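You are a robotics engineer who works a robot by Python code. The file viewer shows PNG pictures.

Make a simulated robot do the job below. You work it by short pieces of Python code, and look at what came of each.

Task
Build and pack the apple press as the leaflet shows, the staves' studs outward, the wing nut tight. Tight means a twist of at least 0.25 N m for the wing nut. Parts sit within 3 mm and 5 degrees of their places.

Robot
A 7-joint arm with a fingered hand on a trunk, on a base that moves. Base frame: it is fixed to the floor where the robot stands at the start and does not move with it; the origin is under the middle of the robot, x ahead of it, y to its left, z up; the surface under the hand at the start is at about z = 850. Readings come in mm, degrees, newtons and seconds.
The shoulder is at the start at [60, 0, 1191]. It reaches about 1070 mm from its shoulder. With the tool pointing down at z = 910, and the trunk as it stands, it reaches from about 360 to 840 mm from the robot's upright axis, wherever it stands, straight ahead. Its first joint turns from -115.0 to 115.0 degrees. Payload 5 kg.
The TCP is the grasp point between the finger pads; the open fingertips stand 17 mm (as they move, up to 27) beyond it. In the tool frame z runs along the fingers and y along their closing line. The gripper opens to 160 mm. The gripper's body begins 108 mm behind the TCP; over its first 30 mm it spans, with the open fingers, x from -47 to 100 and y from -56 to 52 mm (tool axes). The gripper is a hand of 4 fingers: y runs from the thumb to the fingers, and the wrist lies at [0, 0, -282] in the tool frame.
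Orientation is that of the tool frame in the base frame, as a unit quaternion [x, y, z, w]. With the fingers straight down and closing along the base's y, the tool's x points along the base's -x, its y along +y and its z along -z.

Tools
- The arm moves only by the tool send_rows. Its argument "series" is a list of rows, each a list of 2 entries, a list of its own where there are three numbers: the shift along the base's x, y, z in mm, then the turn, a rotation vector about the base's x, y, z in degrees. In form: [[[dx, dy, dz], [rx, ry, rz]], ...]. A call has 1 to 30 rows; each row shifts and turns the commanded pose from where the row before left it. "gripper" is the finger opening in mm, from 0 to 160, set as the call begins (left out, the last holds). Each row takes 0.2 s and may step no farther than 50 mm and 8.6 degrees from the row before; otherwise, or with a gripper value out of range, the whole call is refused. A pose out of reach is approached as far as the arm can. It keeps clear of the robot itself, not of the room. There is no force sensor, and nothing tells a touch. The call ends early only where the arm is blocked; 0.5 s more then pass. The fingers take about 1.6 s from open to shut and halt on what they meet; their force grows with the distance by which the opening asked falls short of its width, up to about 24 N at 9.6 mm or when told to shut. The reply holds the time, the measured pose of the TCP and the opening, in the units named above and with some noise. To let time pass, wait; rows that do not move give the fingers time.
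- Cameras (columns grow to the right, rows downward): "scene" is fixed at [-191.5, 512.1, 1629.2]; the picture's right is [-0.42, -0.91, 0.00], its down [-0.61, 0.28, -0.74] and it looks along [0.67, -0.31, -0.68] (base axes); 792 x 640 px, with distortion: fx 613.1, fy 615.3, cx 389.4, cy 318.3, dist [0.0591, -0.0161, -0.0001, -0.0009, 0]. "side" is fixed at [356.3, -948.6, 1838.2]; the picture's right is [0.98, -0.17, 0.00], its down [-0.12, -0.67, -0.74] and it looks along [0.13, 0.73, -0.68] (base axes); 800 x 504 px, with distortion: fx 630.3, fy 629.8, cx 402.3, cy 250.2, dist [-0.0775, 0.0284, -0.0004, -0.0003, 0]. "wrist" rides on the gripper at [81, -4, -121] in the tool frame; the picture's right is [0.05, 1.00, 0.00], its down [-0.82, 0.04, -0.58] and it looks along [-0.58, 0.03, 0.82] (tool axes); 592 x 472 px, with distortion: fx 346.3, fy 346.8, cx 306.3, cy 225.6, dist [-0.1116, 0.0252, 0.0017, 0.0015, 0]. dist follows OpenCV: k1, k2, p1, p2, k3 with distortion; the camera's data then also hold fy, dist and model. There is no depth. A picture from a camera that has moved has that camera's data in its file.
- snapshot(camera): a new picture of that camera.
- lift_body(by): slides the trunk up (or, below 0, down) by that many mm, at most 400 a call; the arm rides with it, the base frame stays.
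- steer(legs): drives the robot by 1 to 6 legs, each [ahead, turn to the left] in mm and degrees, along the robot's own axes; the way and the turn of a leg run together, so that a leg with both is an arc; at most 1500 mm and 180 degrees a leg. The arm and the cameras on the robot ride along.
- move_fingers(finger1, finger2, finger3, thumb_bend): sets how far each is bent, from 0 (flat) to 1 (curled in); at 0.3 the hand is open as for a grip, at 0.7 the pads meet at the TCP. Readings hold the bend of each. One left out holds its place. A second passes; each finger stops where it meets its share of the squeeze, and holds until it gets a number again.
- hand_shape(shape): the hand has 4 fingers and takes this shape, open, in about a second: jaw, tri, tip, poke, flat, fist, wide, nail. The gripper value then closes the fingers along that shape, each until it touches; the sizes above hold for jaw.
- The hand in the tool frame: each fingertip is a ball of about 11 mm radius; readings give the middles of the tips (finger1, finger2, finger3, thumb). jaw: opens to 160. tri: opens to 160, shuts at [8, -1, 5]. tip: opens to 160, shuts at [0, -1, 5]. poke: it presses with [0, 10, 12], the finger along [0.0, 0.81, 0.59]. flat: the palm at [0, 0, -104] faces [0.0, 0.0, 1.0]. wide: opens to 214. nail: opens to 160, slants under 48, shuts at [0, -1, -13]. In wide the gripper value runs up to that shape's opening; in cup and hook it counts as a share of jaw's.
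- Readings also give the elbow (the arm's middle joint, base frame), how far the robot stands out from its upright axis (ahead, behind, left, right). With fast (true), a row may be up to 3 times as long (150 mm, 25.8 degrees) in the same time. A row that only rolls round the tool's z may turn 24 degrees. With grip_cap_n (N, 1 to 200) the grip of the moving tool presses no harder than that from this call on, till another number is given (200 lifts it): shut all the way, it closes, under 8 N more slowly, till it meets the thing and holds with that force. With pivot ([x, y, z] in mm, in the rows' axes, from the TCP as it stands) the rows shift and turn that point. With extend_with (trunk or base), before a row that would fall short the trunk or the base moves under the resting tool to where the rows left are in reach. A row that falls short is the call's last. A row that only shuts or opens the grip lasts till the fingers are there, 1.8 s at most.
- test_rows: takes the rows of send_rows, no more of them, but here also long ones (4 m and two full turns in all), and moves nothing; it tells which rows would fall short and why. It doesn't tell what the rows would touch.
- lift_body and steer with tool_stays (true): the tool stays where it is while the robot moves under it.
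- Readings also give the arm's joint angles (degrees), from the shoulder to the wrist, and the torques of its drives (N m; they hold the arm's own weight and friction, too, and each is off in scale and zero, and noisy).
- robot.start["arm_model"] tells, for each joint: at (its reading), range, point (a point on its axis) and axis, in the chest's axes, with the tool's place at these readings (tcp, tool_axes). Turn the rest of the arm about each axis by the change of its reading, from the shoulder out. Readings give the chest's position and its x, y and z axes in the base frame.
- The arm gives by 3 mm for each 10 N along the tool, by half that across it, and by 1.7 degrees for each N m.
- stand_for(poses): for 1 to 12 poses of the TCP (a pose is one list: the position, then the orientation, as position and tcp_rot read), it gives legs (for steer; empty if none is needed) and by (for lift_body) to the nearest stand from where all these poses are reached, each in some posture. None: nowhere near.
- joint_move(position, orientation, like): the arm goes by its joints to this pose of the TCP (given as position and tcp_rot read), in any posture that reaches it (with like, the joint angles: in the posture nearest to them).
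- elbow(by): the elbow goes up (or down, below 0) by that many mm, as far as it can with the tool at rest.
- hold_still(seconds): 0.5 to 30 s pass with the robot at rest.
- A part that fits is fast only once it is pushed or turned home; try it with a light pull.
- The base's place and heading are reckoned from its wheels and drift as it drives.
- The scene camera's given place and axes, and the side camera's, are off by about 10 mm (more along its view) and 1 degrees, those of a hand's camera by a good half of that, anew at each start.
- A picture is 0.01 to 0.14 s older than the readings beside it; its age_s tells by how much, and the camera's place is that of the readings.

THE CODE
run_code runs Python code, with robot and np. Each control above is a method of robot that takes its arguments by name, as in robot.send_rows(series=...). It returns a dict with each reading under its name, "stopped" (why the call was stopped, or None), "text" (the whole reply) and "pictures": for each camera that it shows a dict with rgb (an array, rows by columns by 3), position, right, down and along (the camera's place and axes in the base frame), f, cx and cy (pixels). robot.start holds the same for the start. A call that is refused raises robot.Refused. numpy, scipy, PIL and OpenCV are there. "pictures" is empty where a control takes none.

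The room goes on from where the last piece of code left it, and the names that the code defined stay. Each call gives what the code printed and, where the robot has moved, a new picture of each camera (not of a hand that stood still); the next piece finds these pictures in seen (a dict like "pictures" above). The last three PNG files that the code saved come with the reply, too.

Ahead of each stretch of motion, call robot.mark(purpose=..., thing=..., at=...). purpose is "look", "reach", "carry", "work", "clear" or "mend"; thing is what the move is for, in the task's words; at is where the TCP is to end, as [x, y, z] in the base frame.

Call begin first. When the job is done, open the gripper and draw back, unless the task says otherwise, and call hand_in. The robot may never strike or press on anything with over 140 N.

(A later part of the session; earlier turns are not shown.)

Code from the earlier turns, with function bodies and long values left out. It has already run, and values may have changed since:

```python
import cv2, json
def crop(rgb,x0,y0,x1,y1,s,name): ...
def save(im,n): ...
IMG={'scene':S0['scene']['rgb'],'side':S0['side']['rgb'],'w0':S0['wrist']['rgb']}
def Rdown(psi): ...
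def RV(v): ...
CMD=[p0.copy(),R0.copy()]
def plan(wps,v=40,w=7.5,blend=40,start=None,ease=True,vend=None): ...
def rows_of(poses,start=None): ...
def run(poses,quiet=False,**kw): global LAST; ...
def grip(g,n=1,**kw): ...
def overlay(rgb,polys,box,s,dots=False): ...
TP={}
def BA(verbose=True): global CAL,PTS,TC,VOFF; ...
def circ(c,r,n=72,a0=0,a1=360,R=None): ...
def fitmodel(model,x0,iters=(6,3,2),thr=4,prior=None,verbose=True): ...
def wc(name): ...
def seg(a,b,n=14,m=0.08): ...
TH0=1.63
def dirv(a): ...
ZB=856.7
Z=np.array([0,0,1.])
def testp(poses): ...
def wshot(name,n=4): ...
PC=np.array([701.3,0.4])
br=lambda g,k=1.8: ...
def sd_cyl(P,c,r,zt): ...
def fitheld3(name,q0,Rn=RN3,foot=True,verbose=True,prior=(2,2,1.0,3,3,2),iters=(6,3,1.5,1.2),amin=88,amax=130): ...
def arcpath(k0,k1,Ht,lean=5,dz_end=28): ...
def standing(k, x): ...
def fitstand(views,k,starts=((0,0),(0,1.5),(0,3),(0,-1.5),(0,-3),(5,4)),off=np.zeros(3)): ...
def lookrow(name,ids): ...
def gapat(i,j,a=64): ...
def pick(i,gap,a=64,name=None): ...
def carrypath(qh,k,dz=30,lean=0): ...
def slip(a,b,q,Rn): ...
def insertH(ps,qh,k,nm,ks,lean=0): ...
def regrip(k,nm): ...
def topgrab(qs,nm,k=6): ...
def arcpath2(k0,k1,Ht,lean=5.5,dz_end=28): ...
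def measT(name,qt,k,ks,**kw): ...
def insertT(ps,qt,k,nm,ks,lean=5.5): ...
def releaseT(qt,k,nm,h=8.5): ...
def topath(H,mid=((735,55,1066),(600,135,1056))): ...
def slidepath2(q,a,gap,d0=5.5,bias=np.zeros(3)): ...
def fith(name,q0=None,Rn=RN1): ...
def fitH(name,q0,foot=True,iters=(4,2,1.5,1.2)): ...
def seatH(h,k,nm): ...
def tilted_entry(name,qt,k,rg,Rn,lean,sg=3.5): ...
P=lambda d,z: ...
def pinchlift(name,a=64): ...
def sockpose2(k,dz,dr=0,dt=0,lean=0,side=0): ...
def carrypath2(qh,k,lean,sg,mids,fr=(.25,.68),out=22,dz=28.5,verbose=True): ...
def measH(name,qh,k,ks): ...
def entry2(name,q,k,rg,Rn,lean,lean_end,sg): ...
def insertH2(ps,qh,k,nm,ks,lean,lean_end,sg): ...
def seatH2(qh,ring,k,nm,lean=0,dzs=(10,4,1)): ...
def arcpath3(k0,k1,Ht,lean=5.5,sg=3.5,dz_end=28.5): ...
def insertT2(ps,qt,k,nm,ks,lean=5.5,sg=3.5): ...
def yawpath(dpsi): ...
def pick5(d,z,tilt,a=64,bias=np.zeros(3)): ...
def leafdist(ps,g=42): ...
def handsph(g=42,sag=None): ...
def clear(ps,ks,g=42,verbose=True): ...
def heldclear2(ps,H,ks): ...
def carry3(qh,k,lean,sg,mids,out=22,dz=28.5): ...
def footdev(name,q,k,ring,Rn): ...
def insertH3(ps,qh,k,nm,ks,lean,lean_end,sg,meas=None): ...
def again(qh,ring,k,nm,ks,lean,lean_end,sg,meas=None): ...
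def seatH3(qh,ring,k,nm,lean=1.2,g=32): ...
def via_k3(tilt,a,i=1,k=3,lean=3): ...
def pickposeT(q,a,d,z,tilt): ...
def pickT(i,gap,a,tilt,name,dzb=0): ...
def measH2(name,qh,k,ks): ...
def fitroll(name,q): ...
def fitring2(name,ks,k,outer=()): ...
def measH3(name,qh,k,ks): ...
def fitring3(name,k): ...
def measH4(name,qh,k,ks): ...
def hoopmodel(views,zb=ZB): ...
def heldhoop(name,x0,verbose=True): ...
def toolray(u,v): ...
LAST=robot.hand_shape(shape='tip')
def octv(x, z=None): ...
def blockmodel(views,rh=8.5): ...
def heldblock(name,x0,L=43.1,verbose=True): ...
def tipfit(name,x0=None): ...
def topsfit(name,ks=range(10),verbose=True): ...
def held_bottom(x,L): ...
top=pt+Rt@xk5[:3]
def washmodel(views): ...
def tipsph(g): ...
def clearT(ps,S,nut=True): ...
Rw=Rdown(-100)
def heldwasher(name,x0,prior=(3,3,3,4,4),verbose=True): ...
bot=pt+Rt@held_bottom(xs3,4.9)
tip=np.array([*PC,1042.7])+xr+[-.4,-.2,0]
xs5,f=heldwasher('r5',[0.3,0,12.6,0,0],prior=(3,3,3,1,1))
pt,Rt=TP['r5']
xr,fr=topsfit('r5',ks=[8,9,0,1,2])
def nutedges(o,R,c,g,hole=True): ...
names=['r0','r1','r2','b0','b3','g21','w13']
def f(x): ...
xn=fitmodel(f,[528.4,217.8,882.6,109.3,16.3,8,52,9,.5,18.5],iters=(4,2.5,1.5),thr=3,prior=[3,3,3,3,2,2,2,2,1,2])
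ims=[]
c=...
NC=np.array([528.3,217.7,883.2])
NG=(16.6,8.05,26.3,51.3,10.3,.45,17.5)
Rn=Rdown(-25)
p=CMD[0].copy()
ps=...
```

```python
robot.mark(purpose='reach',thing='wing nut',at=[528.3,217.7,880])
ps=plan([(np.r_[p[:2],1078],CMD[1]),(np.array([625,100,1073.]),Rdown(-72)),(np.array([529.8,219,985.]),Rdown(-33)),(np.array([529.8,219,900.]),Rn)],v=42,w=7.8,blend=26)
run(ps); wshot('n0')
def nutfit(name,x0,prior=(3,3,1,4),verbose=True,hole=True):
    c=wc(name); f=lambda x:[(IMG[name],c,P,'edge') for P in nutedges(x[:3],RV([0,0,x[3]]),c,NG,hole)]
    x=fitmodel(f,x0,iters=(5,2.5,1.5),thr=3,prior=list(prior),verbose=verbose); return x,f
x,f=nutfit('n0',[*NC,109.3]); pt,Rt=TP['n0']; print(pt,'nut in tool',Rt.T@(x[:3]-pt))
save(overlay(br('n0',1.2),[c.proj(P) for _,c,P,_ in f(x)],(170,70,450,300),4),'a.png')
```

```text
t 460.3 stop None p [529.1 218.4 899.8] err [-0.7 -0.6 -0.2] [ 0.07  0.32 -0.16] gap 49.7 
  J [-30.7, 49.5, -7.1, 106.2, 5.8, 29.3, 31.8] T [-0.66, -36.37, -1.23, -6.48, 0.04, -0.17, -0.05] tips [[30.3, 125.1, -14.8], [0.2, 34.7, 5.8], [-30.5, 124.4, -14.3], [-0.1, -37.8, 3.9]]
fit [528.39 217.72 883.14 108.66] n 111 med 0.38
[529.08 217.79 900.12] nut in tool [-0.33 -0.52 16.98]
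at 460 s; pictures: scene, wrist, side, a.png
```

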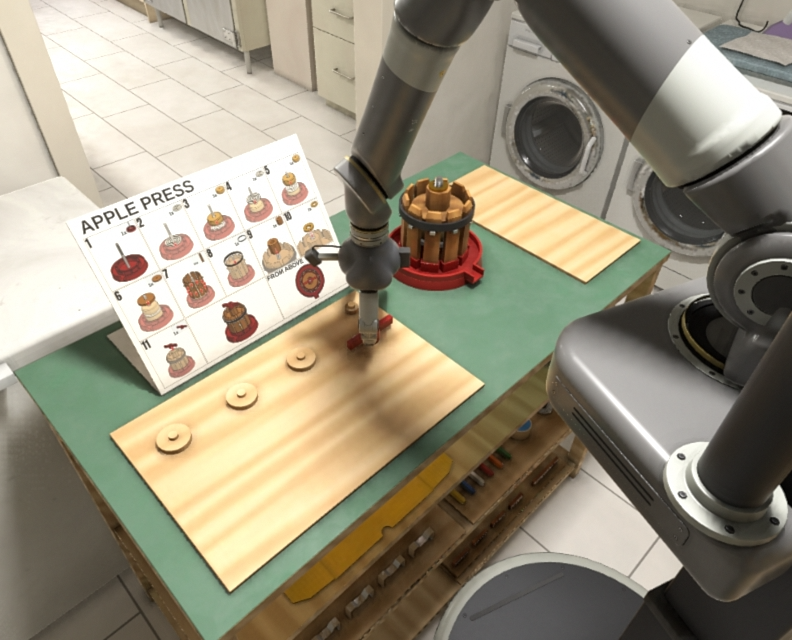

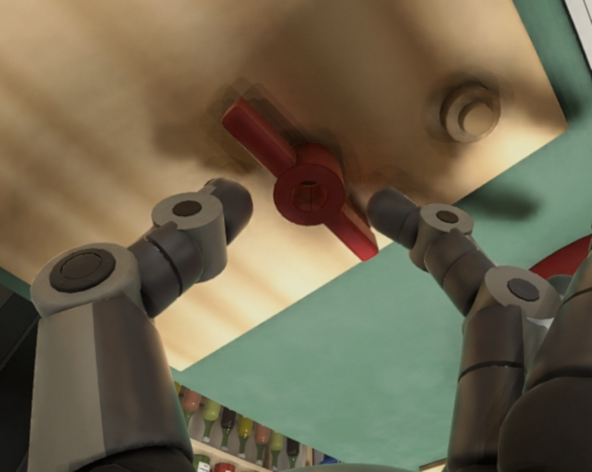

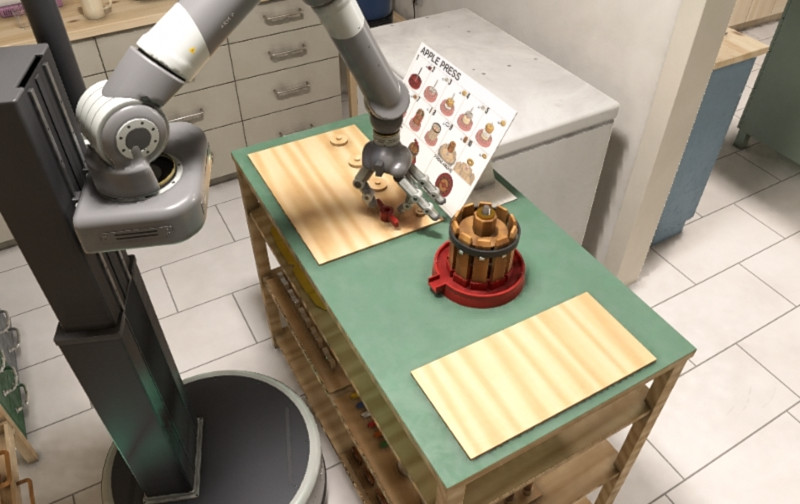

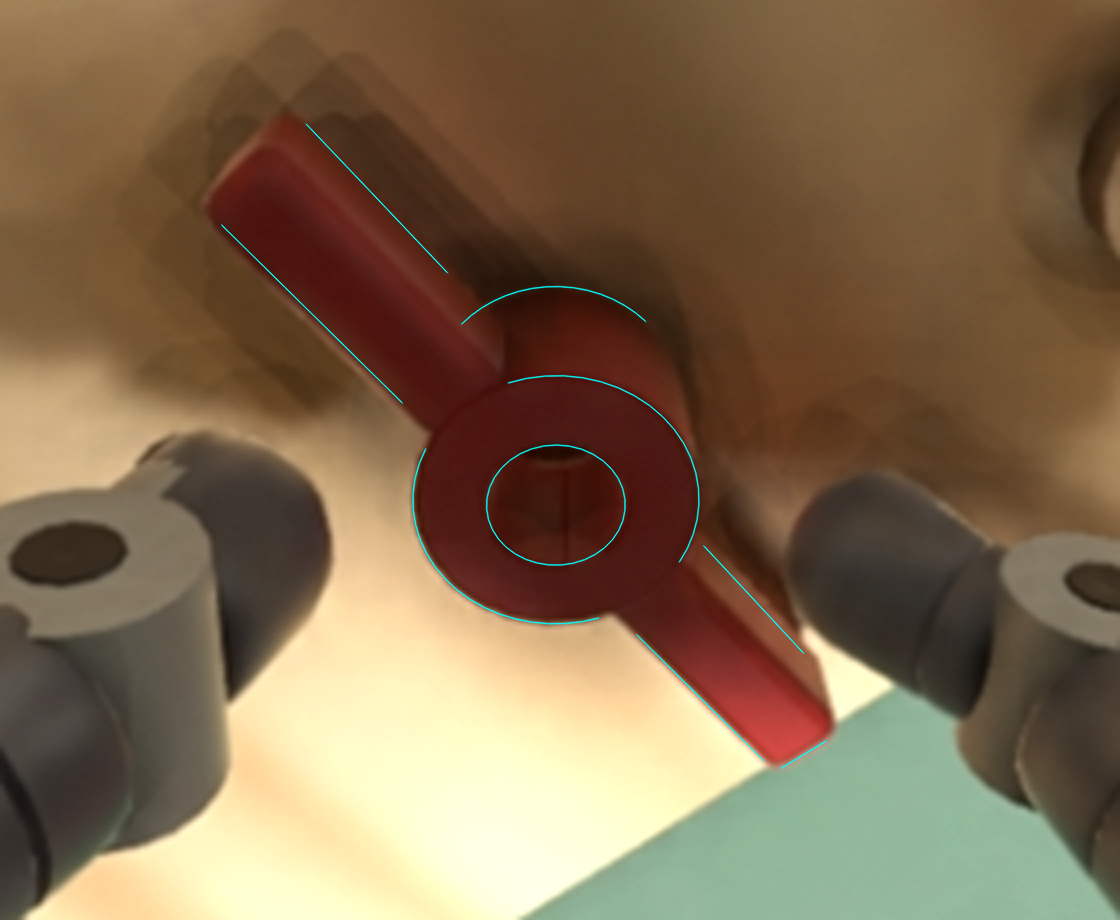

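```python
p=CMD[0]+[-.5,0,0]
run([(p-Z*d,Rn) for d in (6,13,18,20)],quiet=True)
grip(22,2,grip_cap_n=14); wshot('n1')
def heldnut(name,x0,prior=(3,3,3,4,4,5),verbose=True,hole=True):
    rgb=IMG[name]; c=TC
    Rf=lambda x:RV([x[3],x[4],0])@RV([0,0,x[5]])@np.diag([1,-1,-1.])
    f=lambda x:[(rgb,c,P,'edge') for P in nutedges(np.array(x[:3]),Rf(x),c,NG,hole)]
    x=fitmodel(f,x0,iters=(4,2.5,1.5),thr=2,prior=list(prior),verbose=verbose); return x,f
d=Rn.T@dirv(109); a0=np.degrees(np.arctan2(d[1],d[0])); print(a0)
xt1,f=heldnut('n1',[0,0,-3,0,0,a0])
robot.mark(purpose='carry',thing='wing nut',at=[701,0,1062])
p=CMD[0].copy(); run([(p+Z*d,Rn) for d in (4,12,24,38,48,54)]); wshot('n2')
xt2,f=heldnut('n2',xt1)
save(overlay(br('n2',1.3),[c.proj(P) for _,c,P,_ in f(xt2)],(170,70,450,320),4),'a.png')
```

```text
t 462.9 stop None p [528.3 217.6 880.5] err [-1.  -1.4  0.5] [ 0.04  0.16 -0.16] gap 30.5 
  J [-30.3, 52.0, -6.6, 105.5, 6.7, 27.1, 32.1] T [-1.04, -37.36, -2.07, -7.27, 0.04, -0.19, -0.06] tips [[30.3, 105.5, -1.7], [0.0, 23.8, 6.3], [-29.6, 105.6, -1.4], [-0.2, -26.6, 3.5]]
-44.0
fit [ -0.51  -0.8   -3.32  -3.81   1.02 -44.84] n 117 med 0.33
t 464.5 stop None p [528.6 218.4 934.6] err [-0.7 -0.6  0.6] [ 0.04  0.16 -0.32] gap 30.5 
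  J [-31.5, 45.2, -8.1, 107.7, 4.5, 32.5, 31.4] T [-0.02, -35.65, -2.82, -8.57, -0.11, 0.0, -0.08] tips [[29.4, 95.2, 4.4], [0.0, 23.8, 6.3], [-30.3, 95.0, 5.3], [-0.2, -26.6, 3.5]]
fit [ -0.31  -0.27  -2.84   1.08  -0.84 -43.03] n 121 med 0.26
at 465 s; pictures: scene, wrist, side, a.png
```

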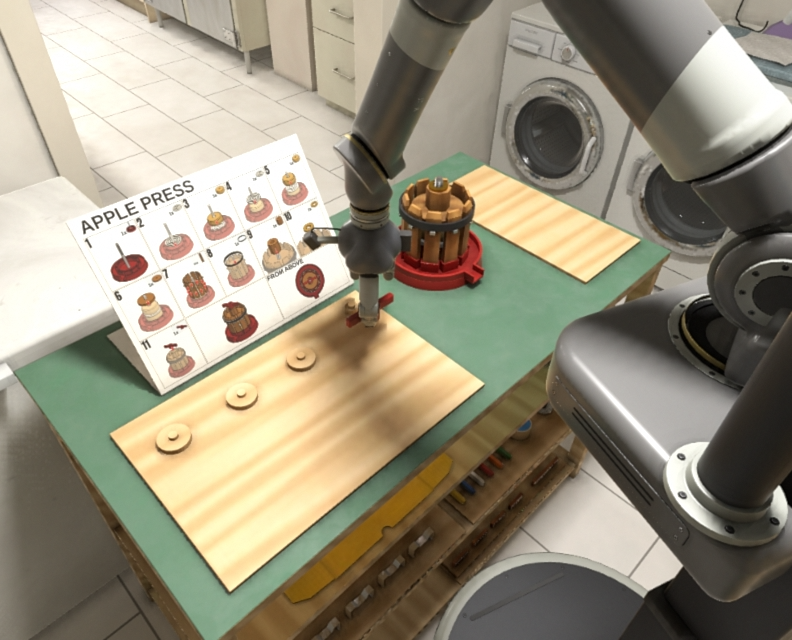

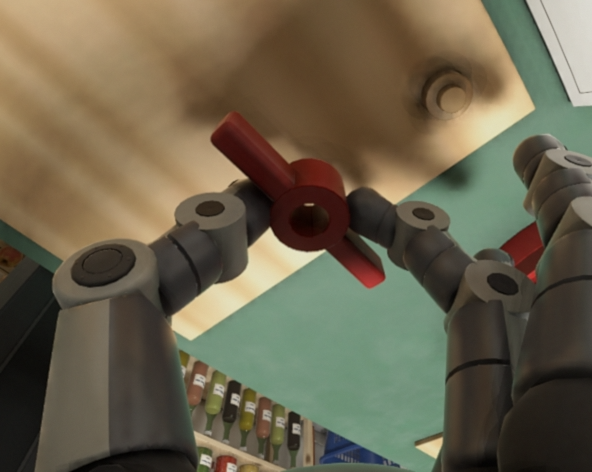

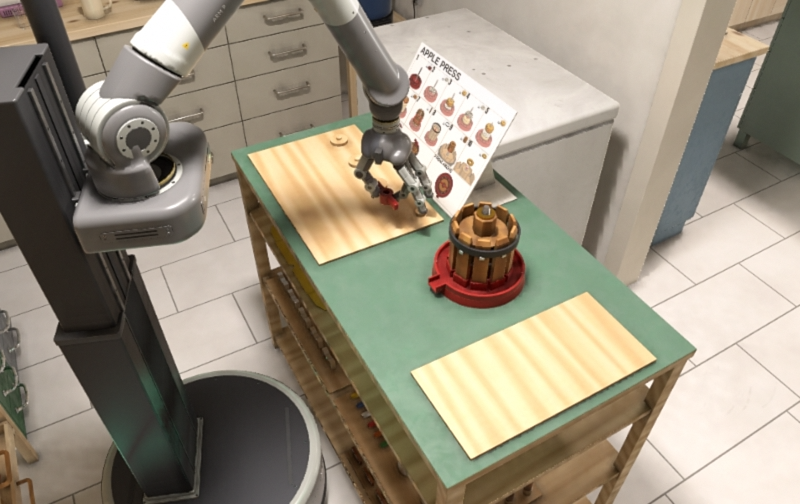

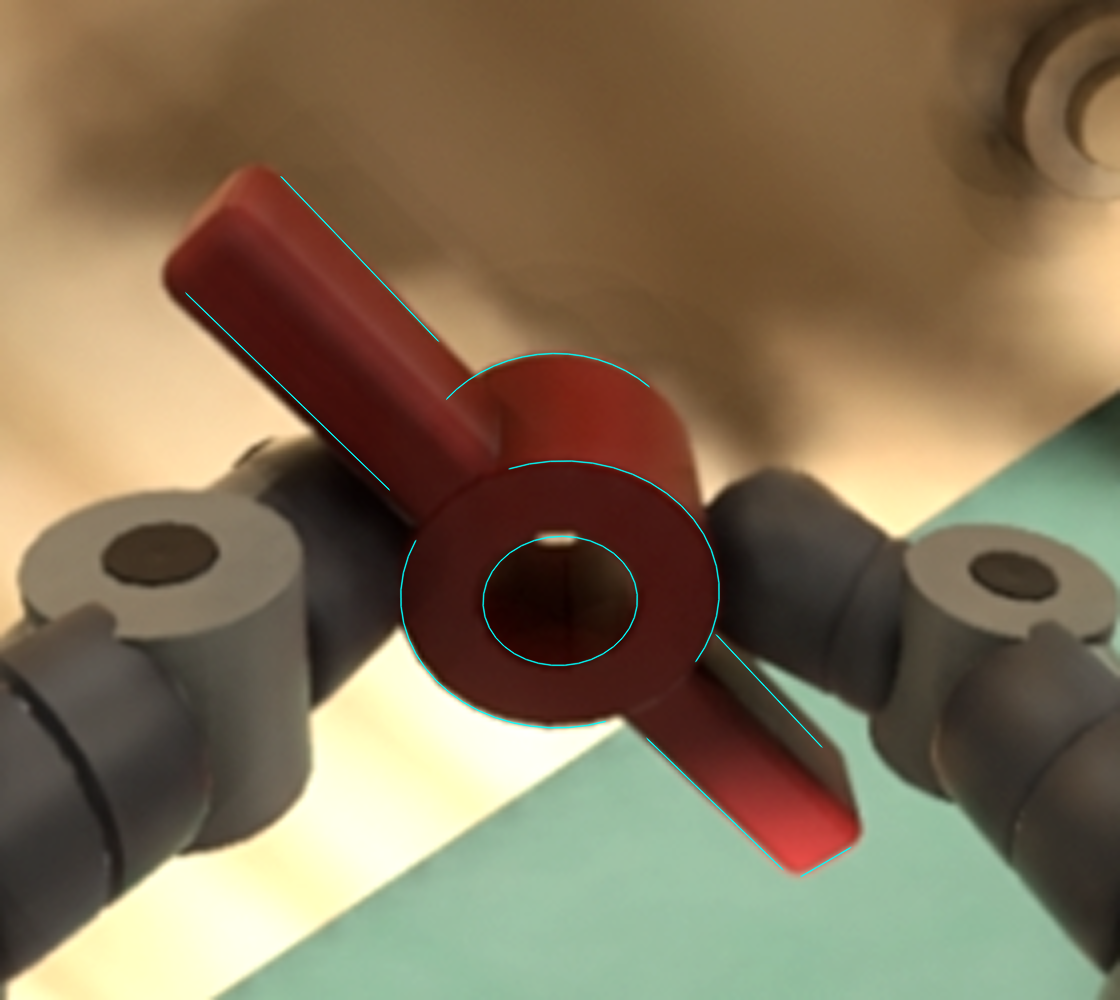

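```python
PS0=122.
Rs=Rdown(PS0); tgt=np.array([PC[0]+.3,PC[1]+1.2,1070.])
ps=plan([(np.array([560,178,1040.]),Rdown(22)),(np.array([630,90,1084.]),Rdown(72)),(tgt+Z*14,Rdown(PS0-3)),(tgt,Rs)],v=36,w=8.2,blend=26)
print(len(ps)); S=np.vstack([tipsph(31),[[0,0,10,19],[37,-35,6,10],[-37,35,6,10]]]); clearT(ps,S,nut=False); print(leafdist(ps,31)); testp(ps)
print(robot.test_rows(series=rows_of([ps[len(ps)//3],ps[2*len(ps)//3],ps[-1]]+[(tgt,Rdown(PS0-a)) for a in range(40,321,40)]))['text'][:600])
```

```text
20
[('table', 55.6), ('hoop', 69.4), ('hoop', 74.8), ('hoop', 85.2), ('hoop', 96.1), ('hoop', 105.6), ('hoop', 103.1), ('hoop', 96.2), ('staves', 88.4), ('staves', 82.8), ('staves', 79.3), ('staves', 70.7), ('staves', 62.9), ('staves', 54.8), ('spindle', 45.5), ('spindle', 31.2), ('spindle', 20.9), ('spindle', 12.7), ('spindle', 9.3), ('spindle', -1.7)]
[57, 56, 58, 61, 67, 75, 79, 76, 75, 77, 81, 87, 93, 99, 106, 115, 126, 138, 146, 145]
every row is in reach
every row is in reach
fingertips at the last pose, as now bent (base frame): [[601.0, 1.0, 1066.0], [678.0, 7.0, 1064.0], [619.0, 58.0, 1065.0], [726.0, -8.0, 1067.0]]
at 465 s; pictures: scene, wrist, side
```

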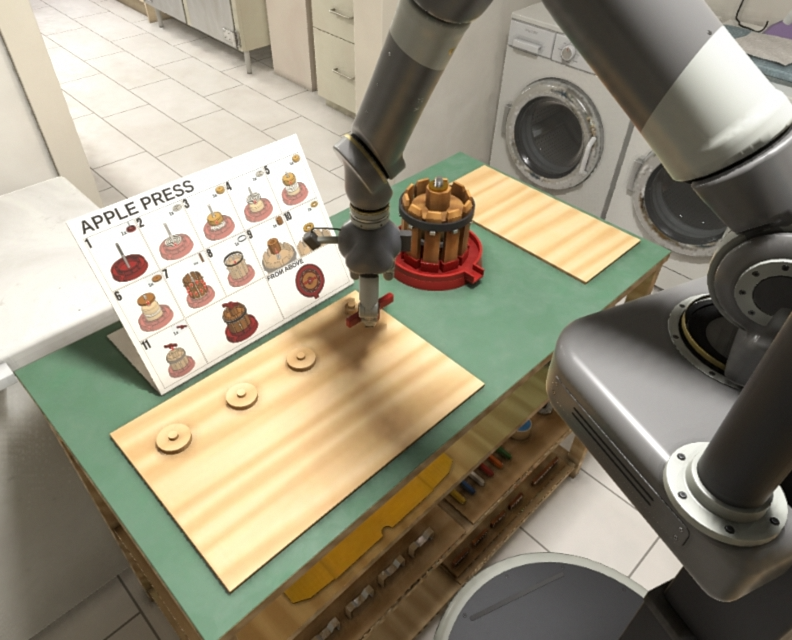

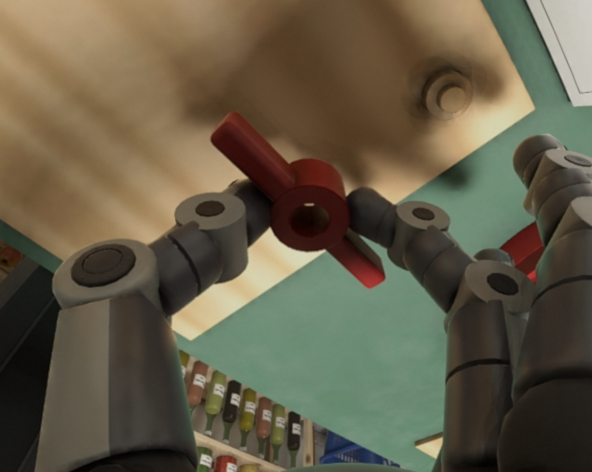

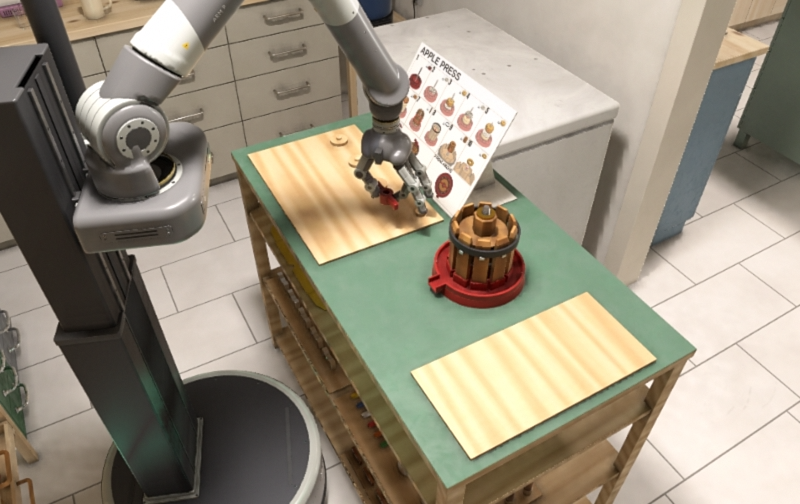

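```python
run(ps); wshot('n3')
xt3,f=heldnut('n3',xt2); xr,fr=topsfit('n3',ks=[3,4,5,6,7,8,9])
pt,Rt=TP['n3']; bot=pt+Rt@held_bottom(xt3,26.3); top=pt+Rt@xt3[:3]; tip=np.array([*PC,1042.7])+xr; print('bottom-tip',bot-tip,'top-tip',top-tip)
c=wc('n3')
save(overlay(br('n3',1.4),[c_.proj(P) for _,c_,P,_ in f(xt3)+fr(xr)]+[c.proj(circ(tip,5)),c.proj(circ(tip-Z*16,19))],(170,0,450,300),4),'a.png')
```

```text
t 468.9 stop None p [ 701.7    0.6 1070.6] err [ 0.1 -1.   0.6] [-0.14  0.08 -0.2 ] gap 29.3 
  J [13.8, 46.1, 21.3, 81.6, -36.4, 65.4, -127.5] T [0.44, -40.96, 3.23, -12.33, 0.07, -0.08, -0.08] tips [[29.5, 93.5, 3.5], [-0.8, 24.6, 6.6], [-30.3, 95.0, 5.3], [-0.2, -26.6, 3.5]]
Traceback (most recent call last):
  File "code203", line 2, in <module>
    xt3,f=heldnut('n3',xt2); xr,fr=topsfit('n3',ks=[3,4,5,6,7,8,9])
          ~~~~~~~^^^^^^^^^^
  File "code201", line 8, in heldnut
    x=fitmodel(f,x0,iters=(4,2.5,1.5),thr=2,prior=list(prior),verbose=verbose); return x,f
  File "code17", line 25, in fitmodel
    s=least_squares(res,x,loss='cauchy',f_scale=0.4); x=s.x
  File "code17", line 22, in res
    r=[((cam.proj(P)-m)*n).sum(1)[ok] for (rgb,cam,P,mode),(m,n,ok) in zip(model(x),T)]
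         ~~~~~~~~~~~^~
ValueError: operands could not be broadcast together with shapes (4,2) (16,2)
at 469 s; pictures: scene, wrist, side
```

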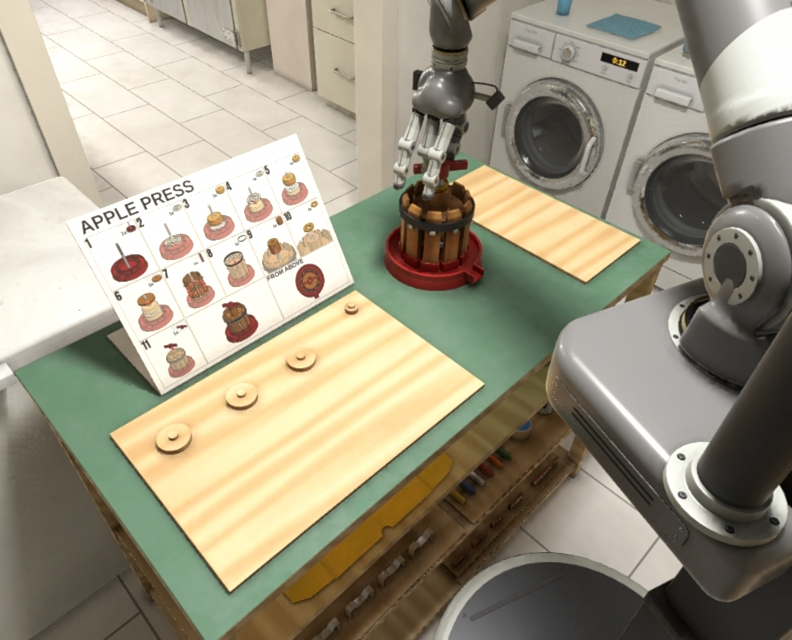

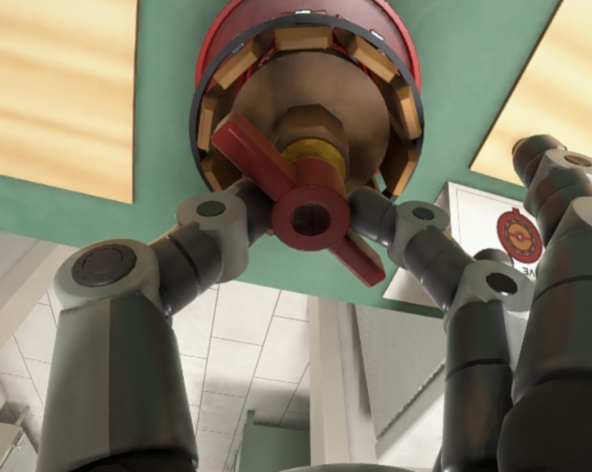

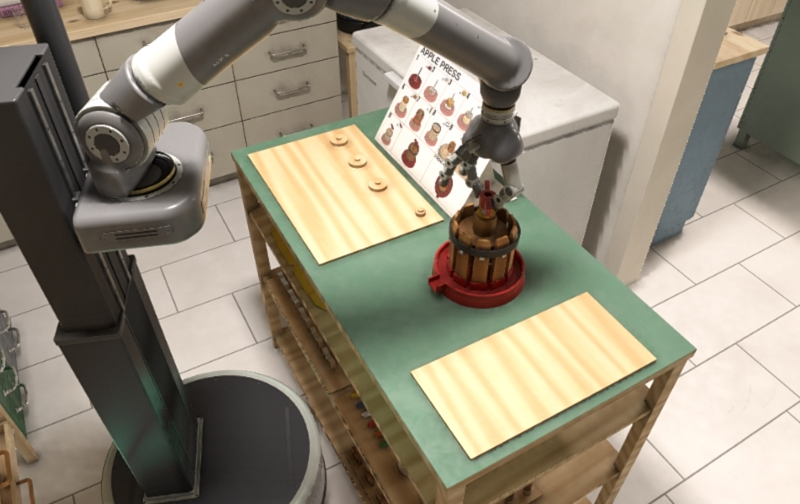

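```python
def nutedges(o,R,c,g,hole=True,cl=None):
    rh,ro,H,L,T,w0,w1=g; W=lambda P:o+np.atleast_2d(P)@R.T
    if cl is None: cl=R.T@(c.t-o)
    az=np.degrees(np.arctan2(cl[1],cl[0])); out=[]
    out+=[W(circ([0,0,0],rh,20,22,158)),W(circ([0,0,0],rh,20,202,338))]
    if hole: out.append(W(circ([0,0,0],ro,36)))
    s=np.sign(cl[1]) 
    for sx in(-1,1):
        out.append(W(seg(np.array([sx*21,-s*(T/2-.3),-w0-.5]),np.array([sx*(L-3),-s*(T/2-.3),-w0-.5]),10,0)))
        if abs(cl[1])>15: out.append(W(seg(np.array([sx*25,s*(T/2-.3),-w1+.5]),np.array([sx*(L-3),s*(T/2-.3),-w1+.5]),10,0)))
        else: out.append(W(seg(np.array([sx*21,s*(T/2-.3),-w0-.5]),np.array([sx*(L-3),s*(T/2-.3),-w0-.5]),10,0)))
        if sx*cl[0]<0: out.append(W(seg(np.array([sx*(L-.5),-T/2+1.5,-w0-.5]),np.array([sx*(L-.5),T/2-1.5,-w0-.5]),4,0)))
    out.append(W(circ([0,0,-H],rh,16,az-40,az+40)))
    return out
def heldnut(name,x0,prior=(3,3,3,4,4,5),verbose=True,hole=True):
    rgb=IMG[name]; c=TC
    Rf=lambda x:RV([x[3],x[4],0])@RV([0,0,x[5]])@np.diag([1,-1,-1.]); cl=Rf(x0).T@(c.t-np.array(x0[:3]))
    f=lambda x:[(rgb,c,P,'edge') for P in nutedges(np.array(x[:3]),Rf(x),c,NG,hole,cl)]
    x=fitmodel(f,x0,iters=(4,2.5,1.5),thr=2,prior=list(prior),verbose=verbose); return x,f
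def nutfit(name,x0,prior=(3,3,1,4),verbose=True,hole=True,iters=(5,2.5,1.5)):
    c=wc(name); cl=RV([0,0,x0[3]]).T@(c.t-np.array(x0[:3])); f=lambda x:[(IMG[name],c,P,'edge') for P in nutedges(x[:3],RV([0,0,x[3]]),c,NG,hole,cl)]
    x=fitmodel(f,x0,iters=iters,thr=2,prior=list(prior),verbose=verbose); return x,f
xt2,f=heldnut('n2',xt2); xt3,f=heldnut('n3',xt2); xr,fr=topsfit('n3',ks=[3,4,5,6,7,8,9])
pt,Rt=TP['n3']; bot=pt+Rt@held_bottom(xt3,26.3); top=pt+Rt@xt3[:3]; tip=np.array([*PC,1042.7])+xr; print('bottom-tip',bot-tip,'top-tip',top-tip)
c=wc('n3')
save(overlay(br('n3',1.4),[c_.proj(P) for _,c_,P,_ in f(xt3)+fr(xr)]+[c.proj(circ(tip,5)),c.proj(circ(tip-Z*16,19))],(170,0,450,300),4),'a.png')
```

```text
fit [ -0.32  -0.27  -2.87   0.93  -0.72 -43.44] n 122 med 0.25
fit [ -0.37   0.36  -2.52   3.15  -0.86 -44.75] n 126 med 0.4
fit [ 0.8   0.47 -0.23] n 95 med 0.3
bottom-tip [-0.26 -1.36  4.98] top-tip [-1.34 -0.29 31.24]
at 469 s; pictures: a.png
```

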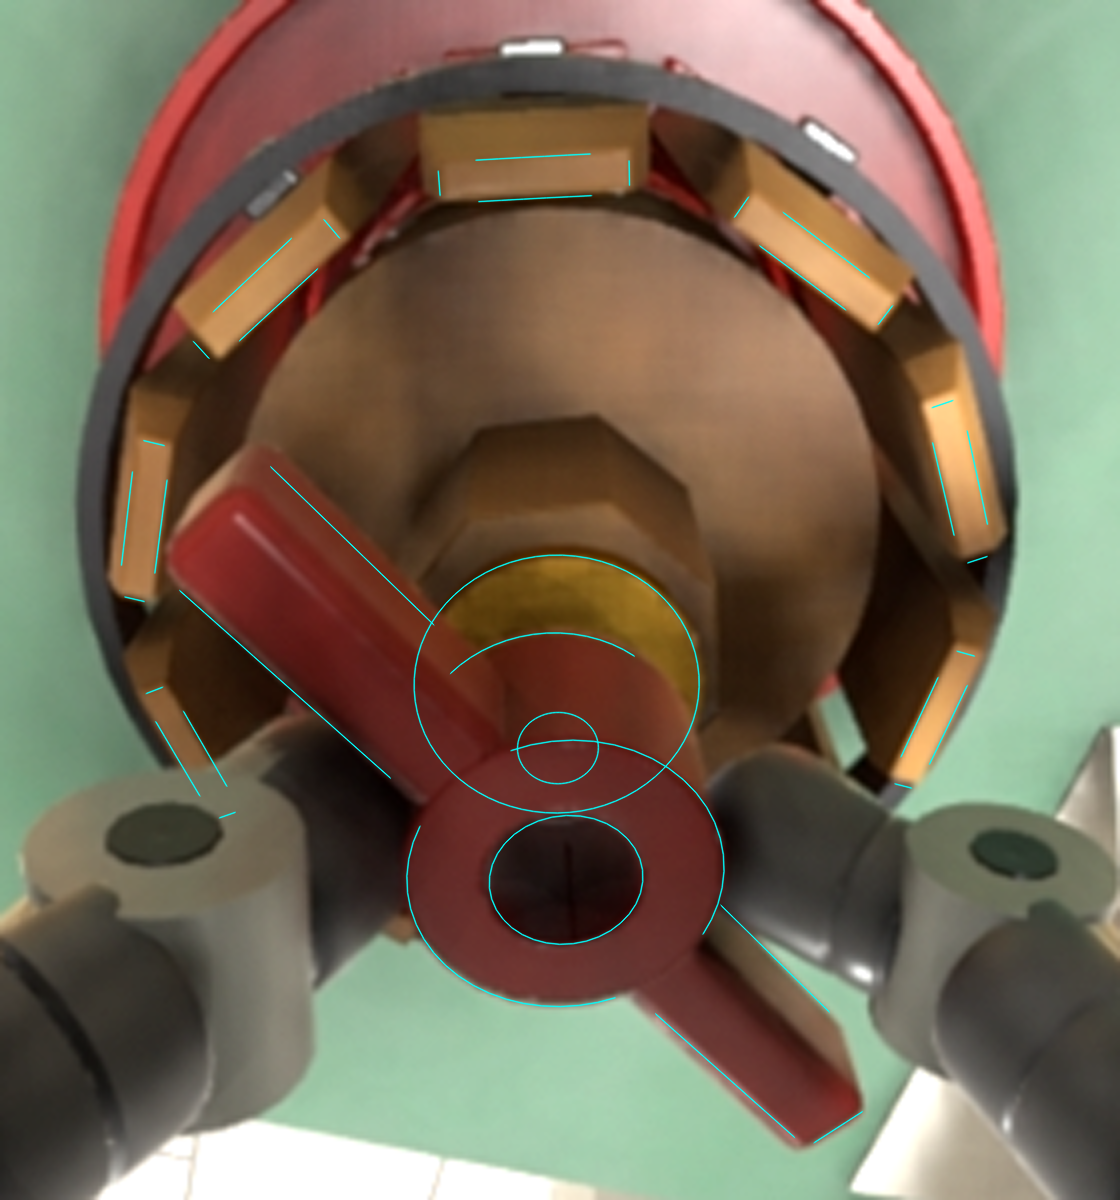

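```python
robot.mark(purpose='work',thing='wing nut',at=[701.5,1,1058])
def state(name,xprev,ks=None):
    wshot(name); x,f=heldnut(name,xprev,prior=(2,2,2,2,2,4),verbose=False); pt,Rt=TP[name]
    print(name,'nut in tool',x,'| tool',pt,'cmd',CMD[0],'bottom z %.1f'%(pt+Rt@held_bottom(x,26.3))[2]); return x,f
p=CMD[0]+[.6,.7,0]
run([(np.r_[p[:2],z],Rs) for z in (1068,1065,1062.5,1060.5)])
xt4,f=state('n4',xt3)
save(np.hstack([overlay(br('n4',1.4),[c_.proj(P) for _,c_,P,_ in f(xt4)],(190,80,430,300),4),overlay(br('n3',1.4),[],(190,80,430,300),4)]),'a.png')
```

```text
t 470.0 stop None p [ 700.5    0.2 1061.6] err [-1.7 -2.1  1.1] [ 0.03 -0.11 -0.31] gap 29.1 
  J [13.7, 46.9, 21.2, 81.7, -36.4, 64.4, -126.9] T [-0.53, -40.69, 3.83, -12.37, 0.11, -0.31, -0.06] tips [[29.5, 93.5, 3.5], [-0.7, 23.7, 5.5], [-30.3, 95.0, 5.3], [-0.2, -26.6, 3.5]]
n4 nut in tool [  0.    -0.24  -3.17   0.55   0.57 -44.13] | tool [ 700.55   -0.04 1061.54] cmd [ 702.2    2.3 1060.5] bottom z 1038.4
at 470 s; pictures: scene, wrist, side, a.png
```

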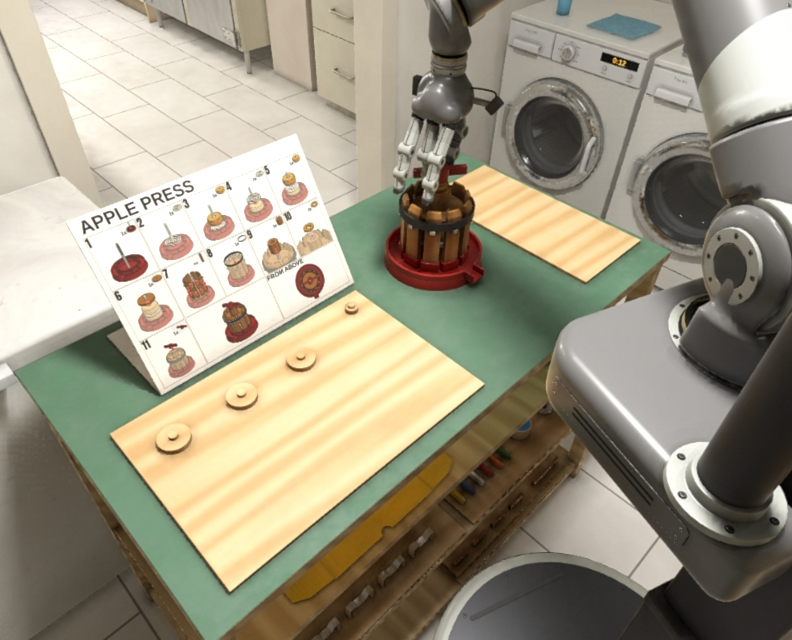

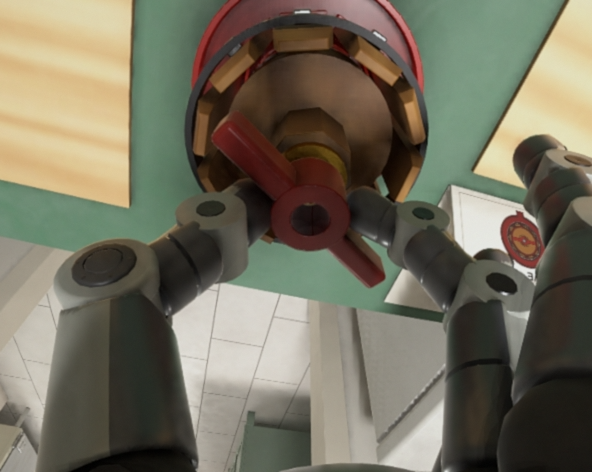

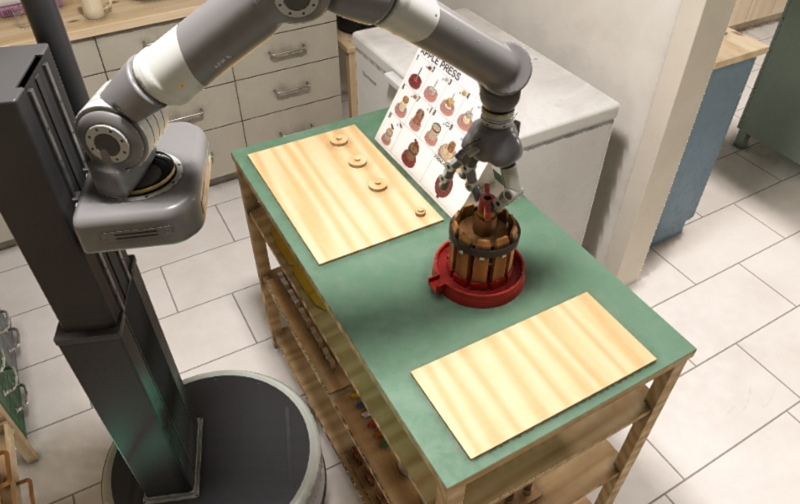

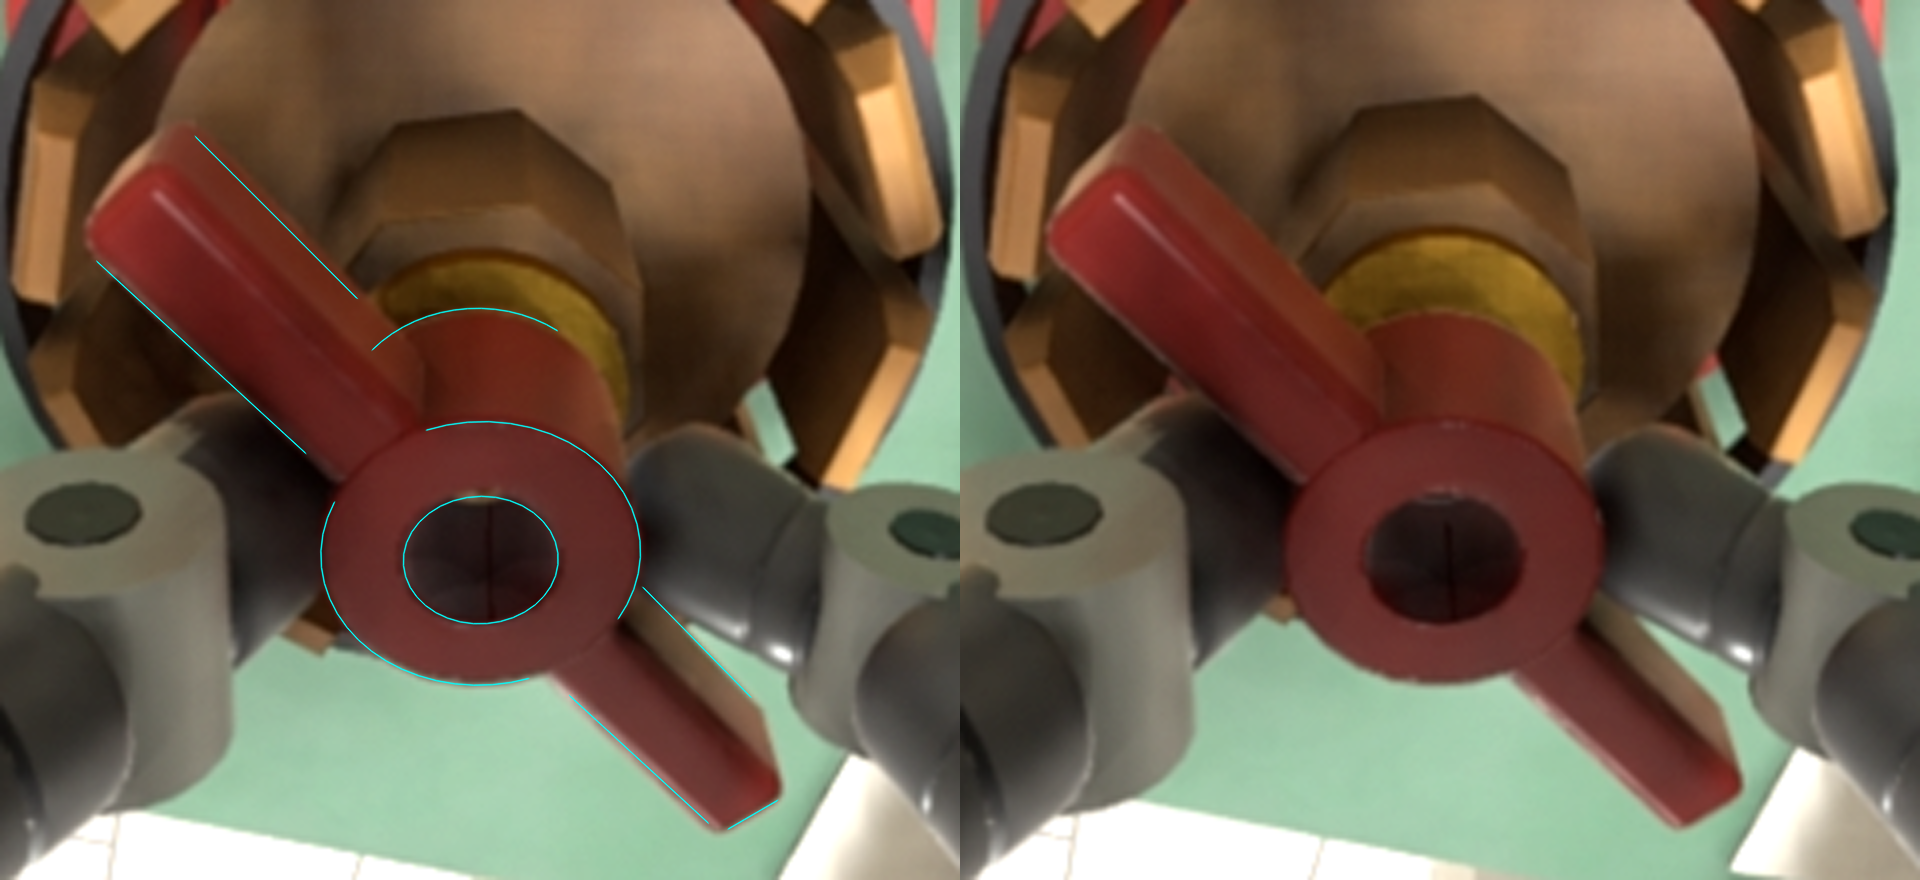

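```python
xr,fr=topsfit('n4',ks=[3,4,5,6,7,8,9]); pt,Rt=TP['n4']; print('centre-axis',pt+Rt@held_bottom(xt4,20)-np.array([*PC,1042.7])-xr)
print(LAST.keys())
run([(CMD[0]-Z*1.5,Rs),(CMD[0]-Z*3,Rs)]); xt5,f=state('n5',xt4)
```

```text
fit [ 0.56  0.1  -1.12] n 92 med 0.27
centre-axis [-1.25 -1.02  3.13]
dict_keys(['stopped', 'text', 'time', 'position', 'tcp_rot', 'finger_gap', 'shape', 'bend', 'fingertips', 'joint angles', 'joint torques', 'elbow', "joints allow a turn about the tool's z of", 'trunk travel left (down, up)', 'robot x, y, heading', 'stands out', 'chest position', 'chest axes', 'pictures'])
t 470.6 stop None p [ 700.5    0.2 1061.2] err [-1.7 -2.1  3.7] [ 0.06 -0.22  0.05] gap 29.3 
  J [13.8, 47.0, 21.3, 81.6, -36.4, 64.3, -127.4] T [-0.39, -36.78, 3.29, -10.48, 0.05, -0.13, -0.1] tips [[29.5, 93.5, 3.5], [-0.7, 23.7, 5.5], [-30.3, 95.0, 5.3], [-0.2, -26.6, 3.5]]
n5 nut in tool [  0.28  -0.1   -4.15  -0.32   1.55 -42.8 ] | tool [ 700.19    0.55 1061.25] cmd [ 702.2    2.3 1057.5] bottom z 1039.1
at 471 s; pictures: scene, wrist, side
```

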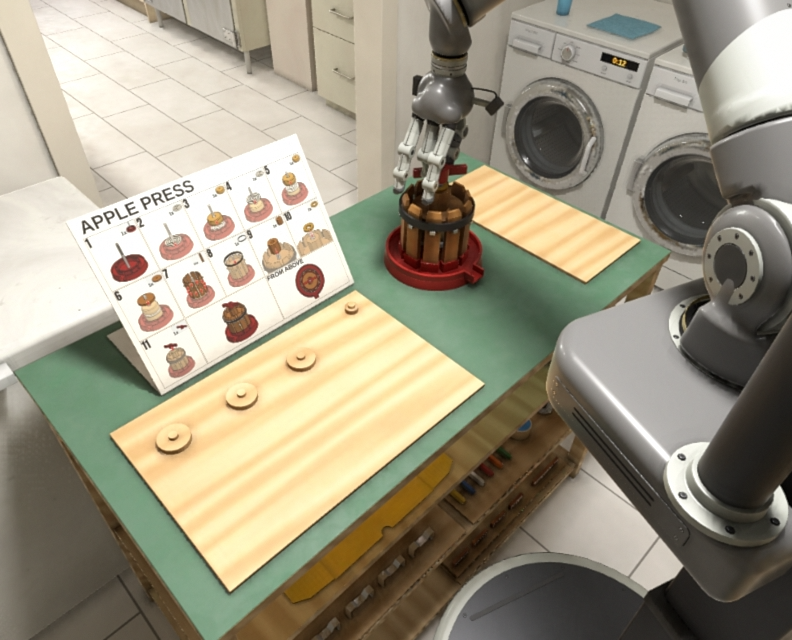

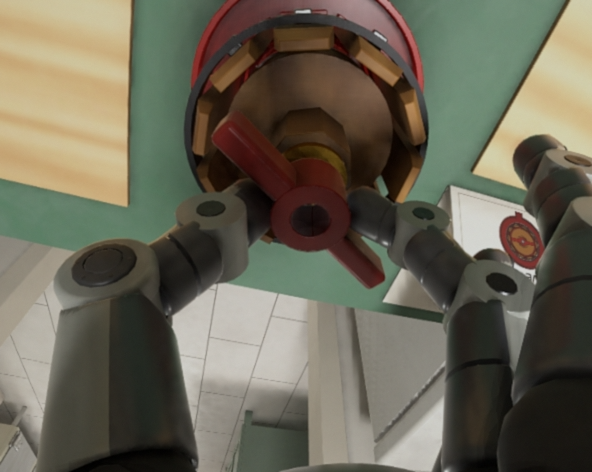

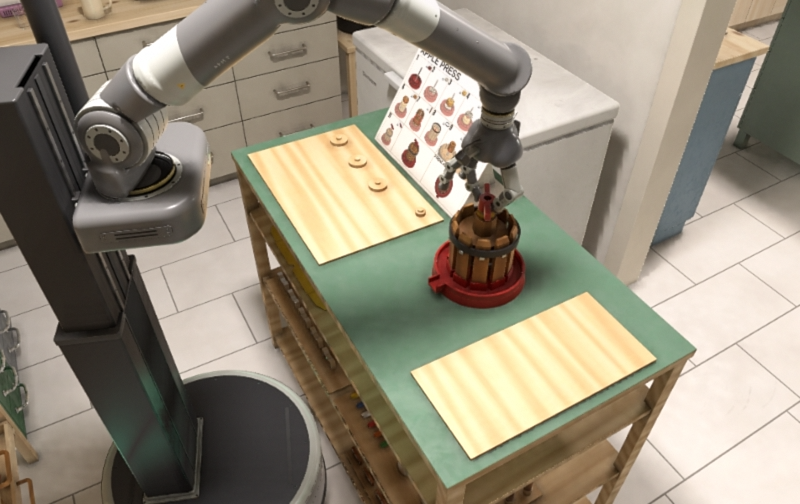

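```python
PSI=PS0
def turn(dpsi,dz=0,dxy=(0,0),step=8.4,nxy=3,**kw):
    global PSI
    n=int(np.ceil(abs(dpsi)/step)); p=CMD[0].copy()
    ps=[(p+np.r_[np.array(dxy)*min(1,(i+1)/nxy),dz*(i+1)/n],Rdown(PSI+dpsi*(i+1)/n)) for i in range(n)]
    if step>8.5 and (dz or any(dxy)): kw['fast']=True
    r=run(ps,**kw); PSI+=dpsi; return r
def nutheight(name,xprev):
    x,f=state(name,xprev); c=wc(name); az=np.degrees(np.arctan2(c.t[1]-PC[1],c.t[0]-PC[0])); k0=int(round((az-TH0)/36))
    xr,fr=topsfit(name,ks=[(k0+d)%10 for d in range(-2,3)],verbose=False); pt,Rt=TP[name]
    ctr=pt+Rt@held_bottom(x,13)-xr; print('   ring',xr,'nut middle rel. press',ctr-[*PC,0],'roll range',LAST["joints allow a turn about the tool's z of"]); return x,f
turn(-100,dz=-.4,dxy=(1.1,1.0))
xt6,f=nutheight('n6',xt5)
save(overlay(br('n6',1.4),[c_.proj(P) for _,c_,P,_ in f(xt6)],(190,80,430,300),4),'a.png')
```

```text
t 473.3 stop None p [ 701.4   -0.  1060.1] err [-1.9 -3.3  3. ] [-0.06 -0.1   0.02] gap 29.3 
  J [0.3, 45.2, 0.5, 81.6, -17.2, 62.1, -38.5] T [-0.98, -36.79, -0.07, -11.8, 0.2, -0.53, -0.04] tips [[29.5, 93.5, 3.5], [-0.7, 23.7, 5.5], [-30.3, 95.0, 5.3], [-0.2, -26.6, 3.5]]
n6 nut in tool [  0.75  -0.52  -4.47  -1.09  -0.2  -44.87] | tool [ 701.22    0.17 1060.31] cmd [ 703.3    3.3 1057.1] bottom z 1038.5
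   ring [ 0.05 -1.12 -1.21] nut middle rel. press [  -0.62    1.42 1053.  ] roll range [290.0, -150.0]
at 473 s; pictures: scene, wrist, side, a.png
```

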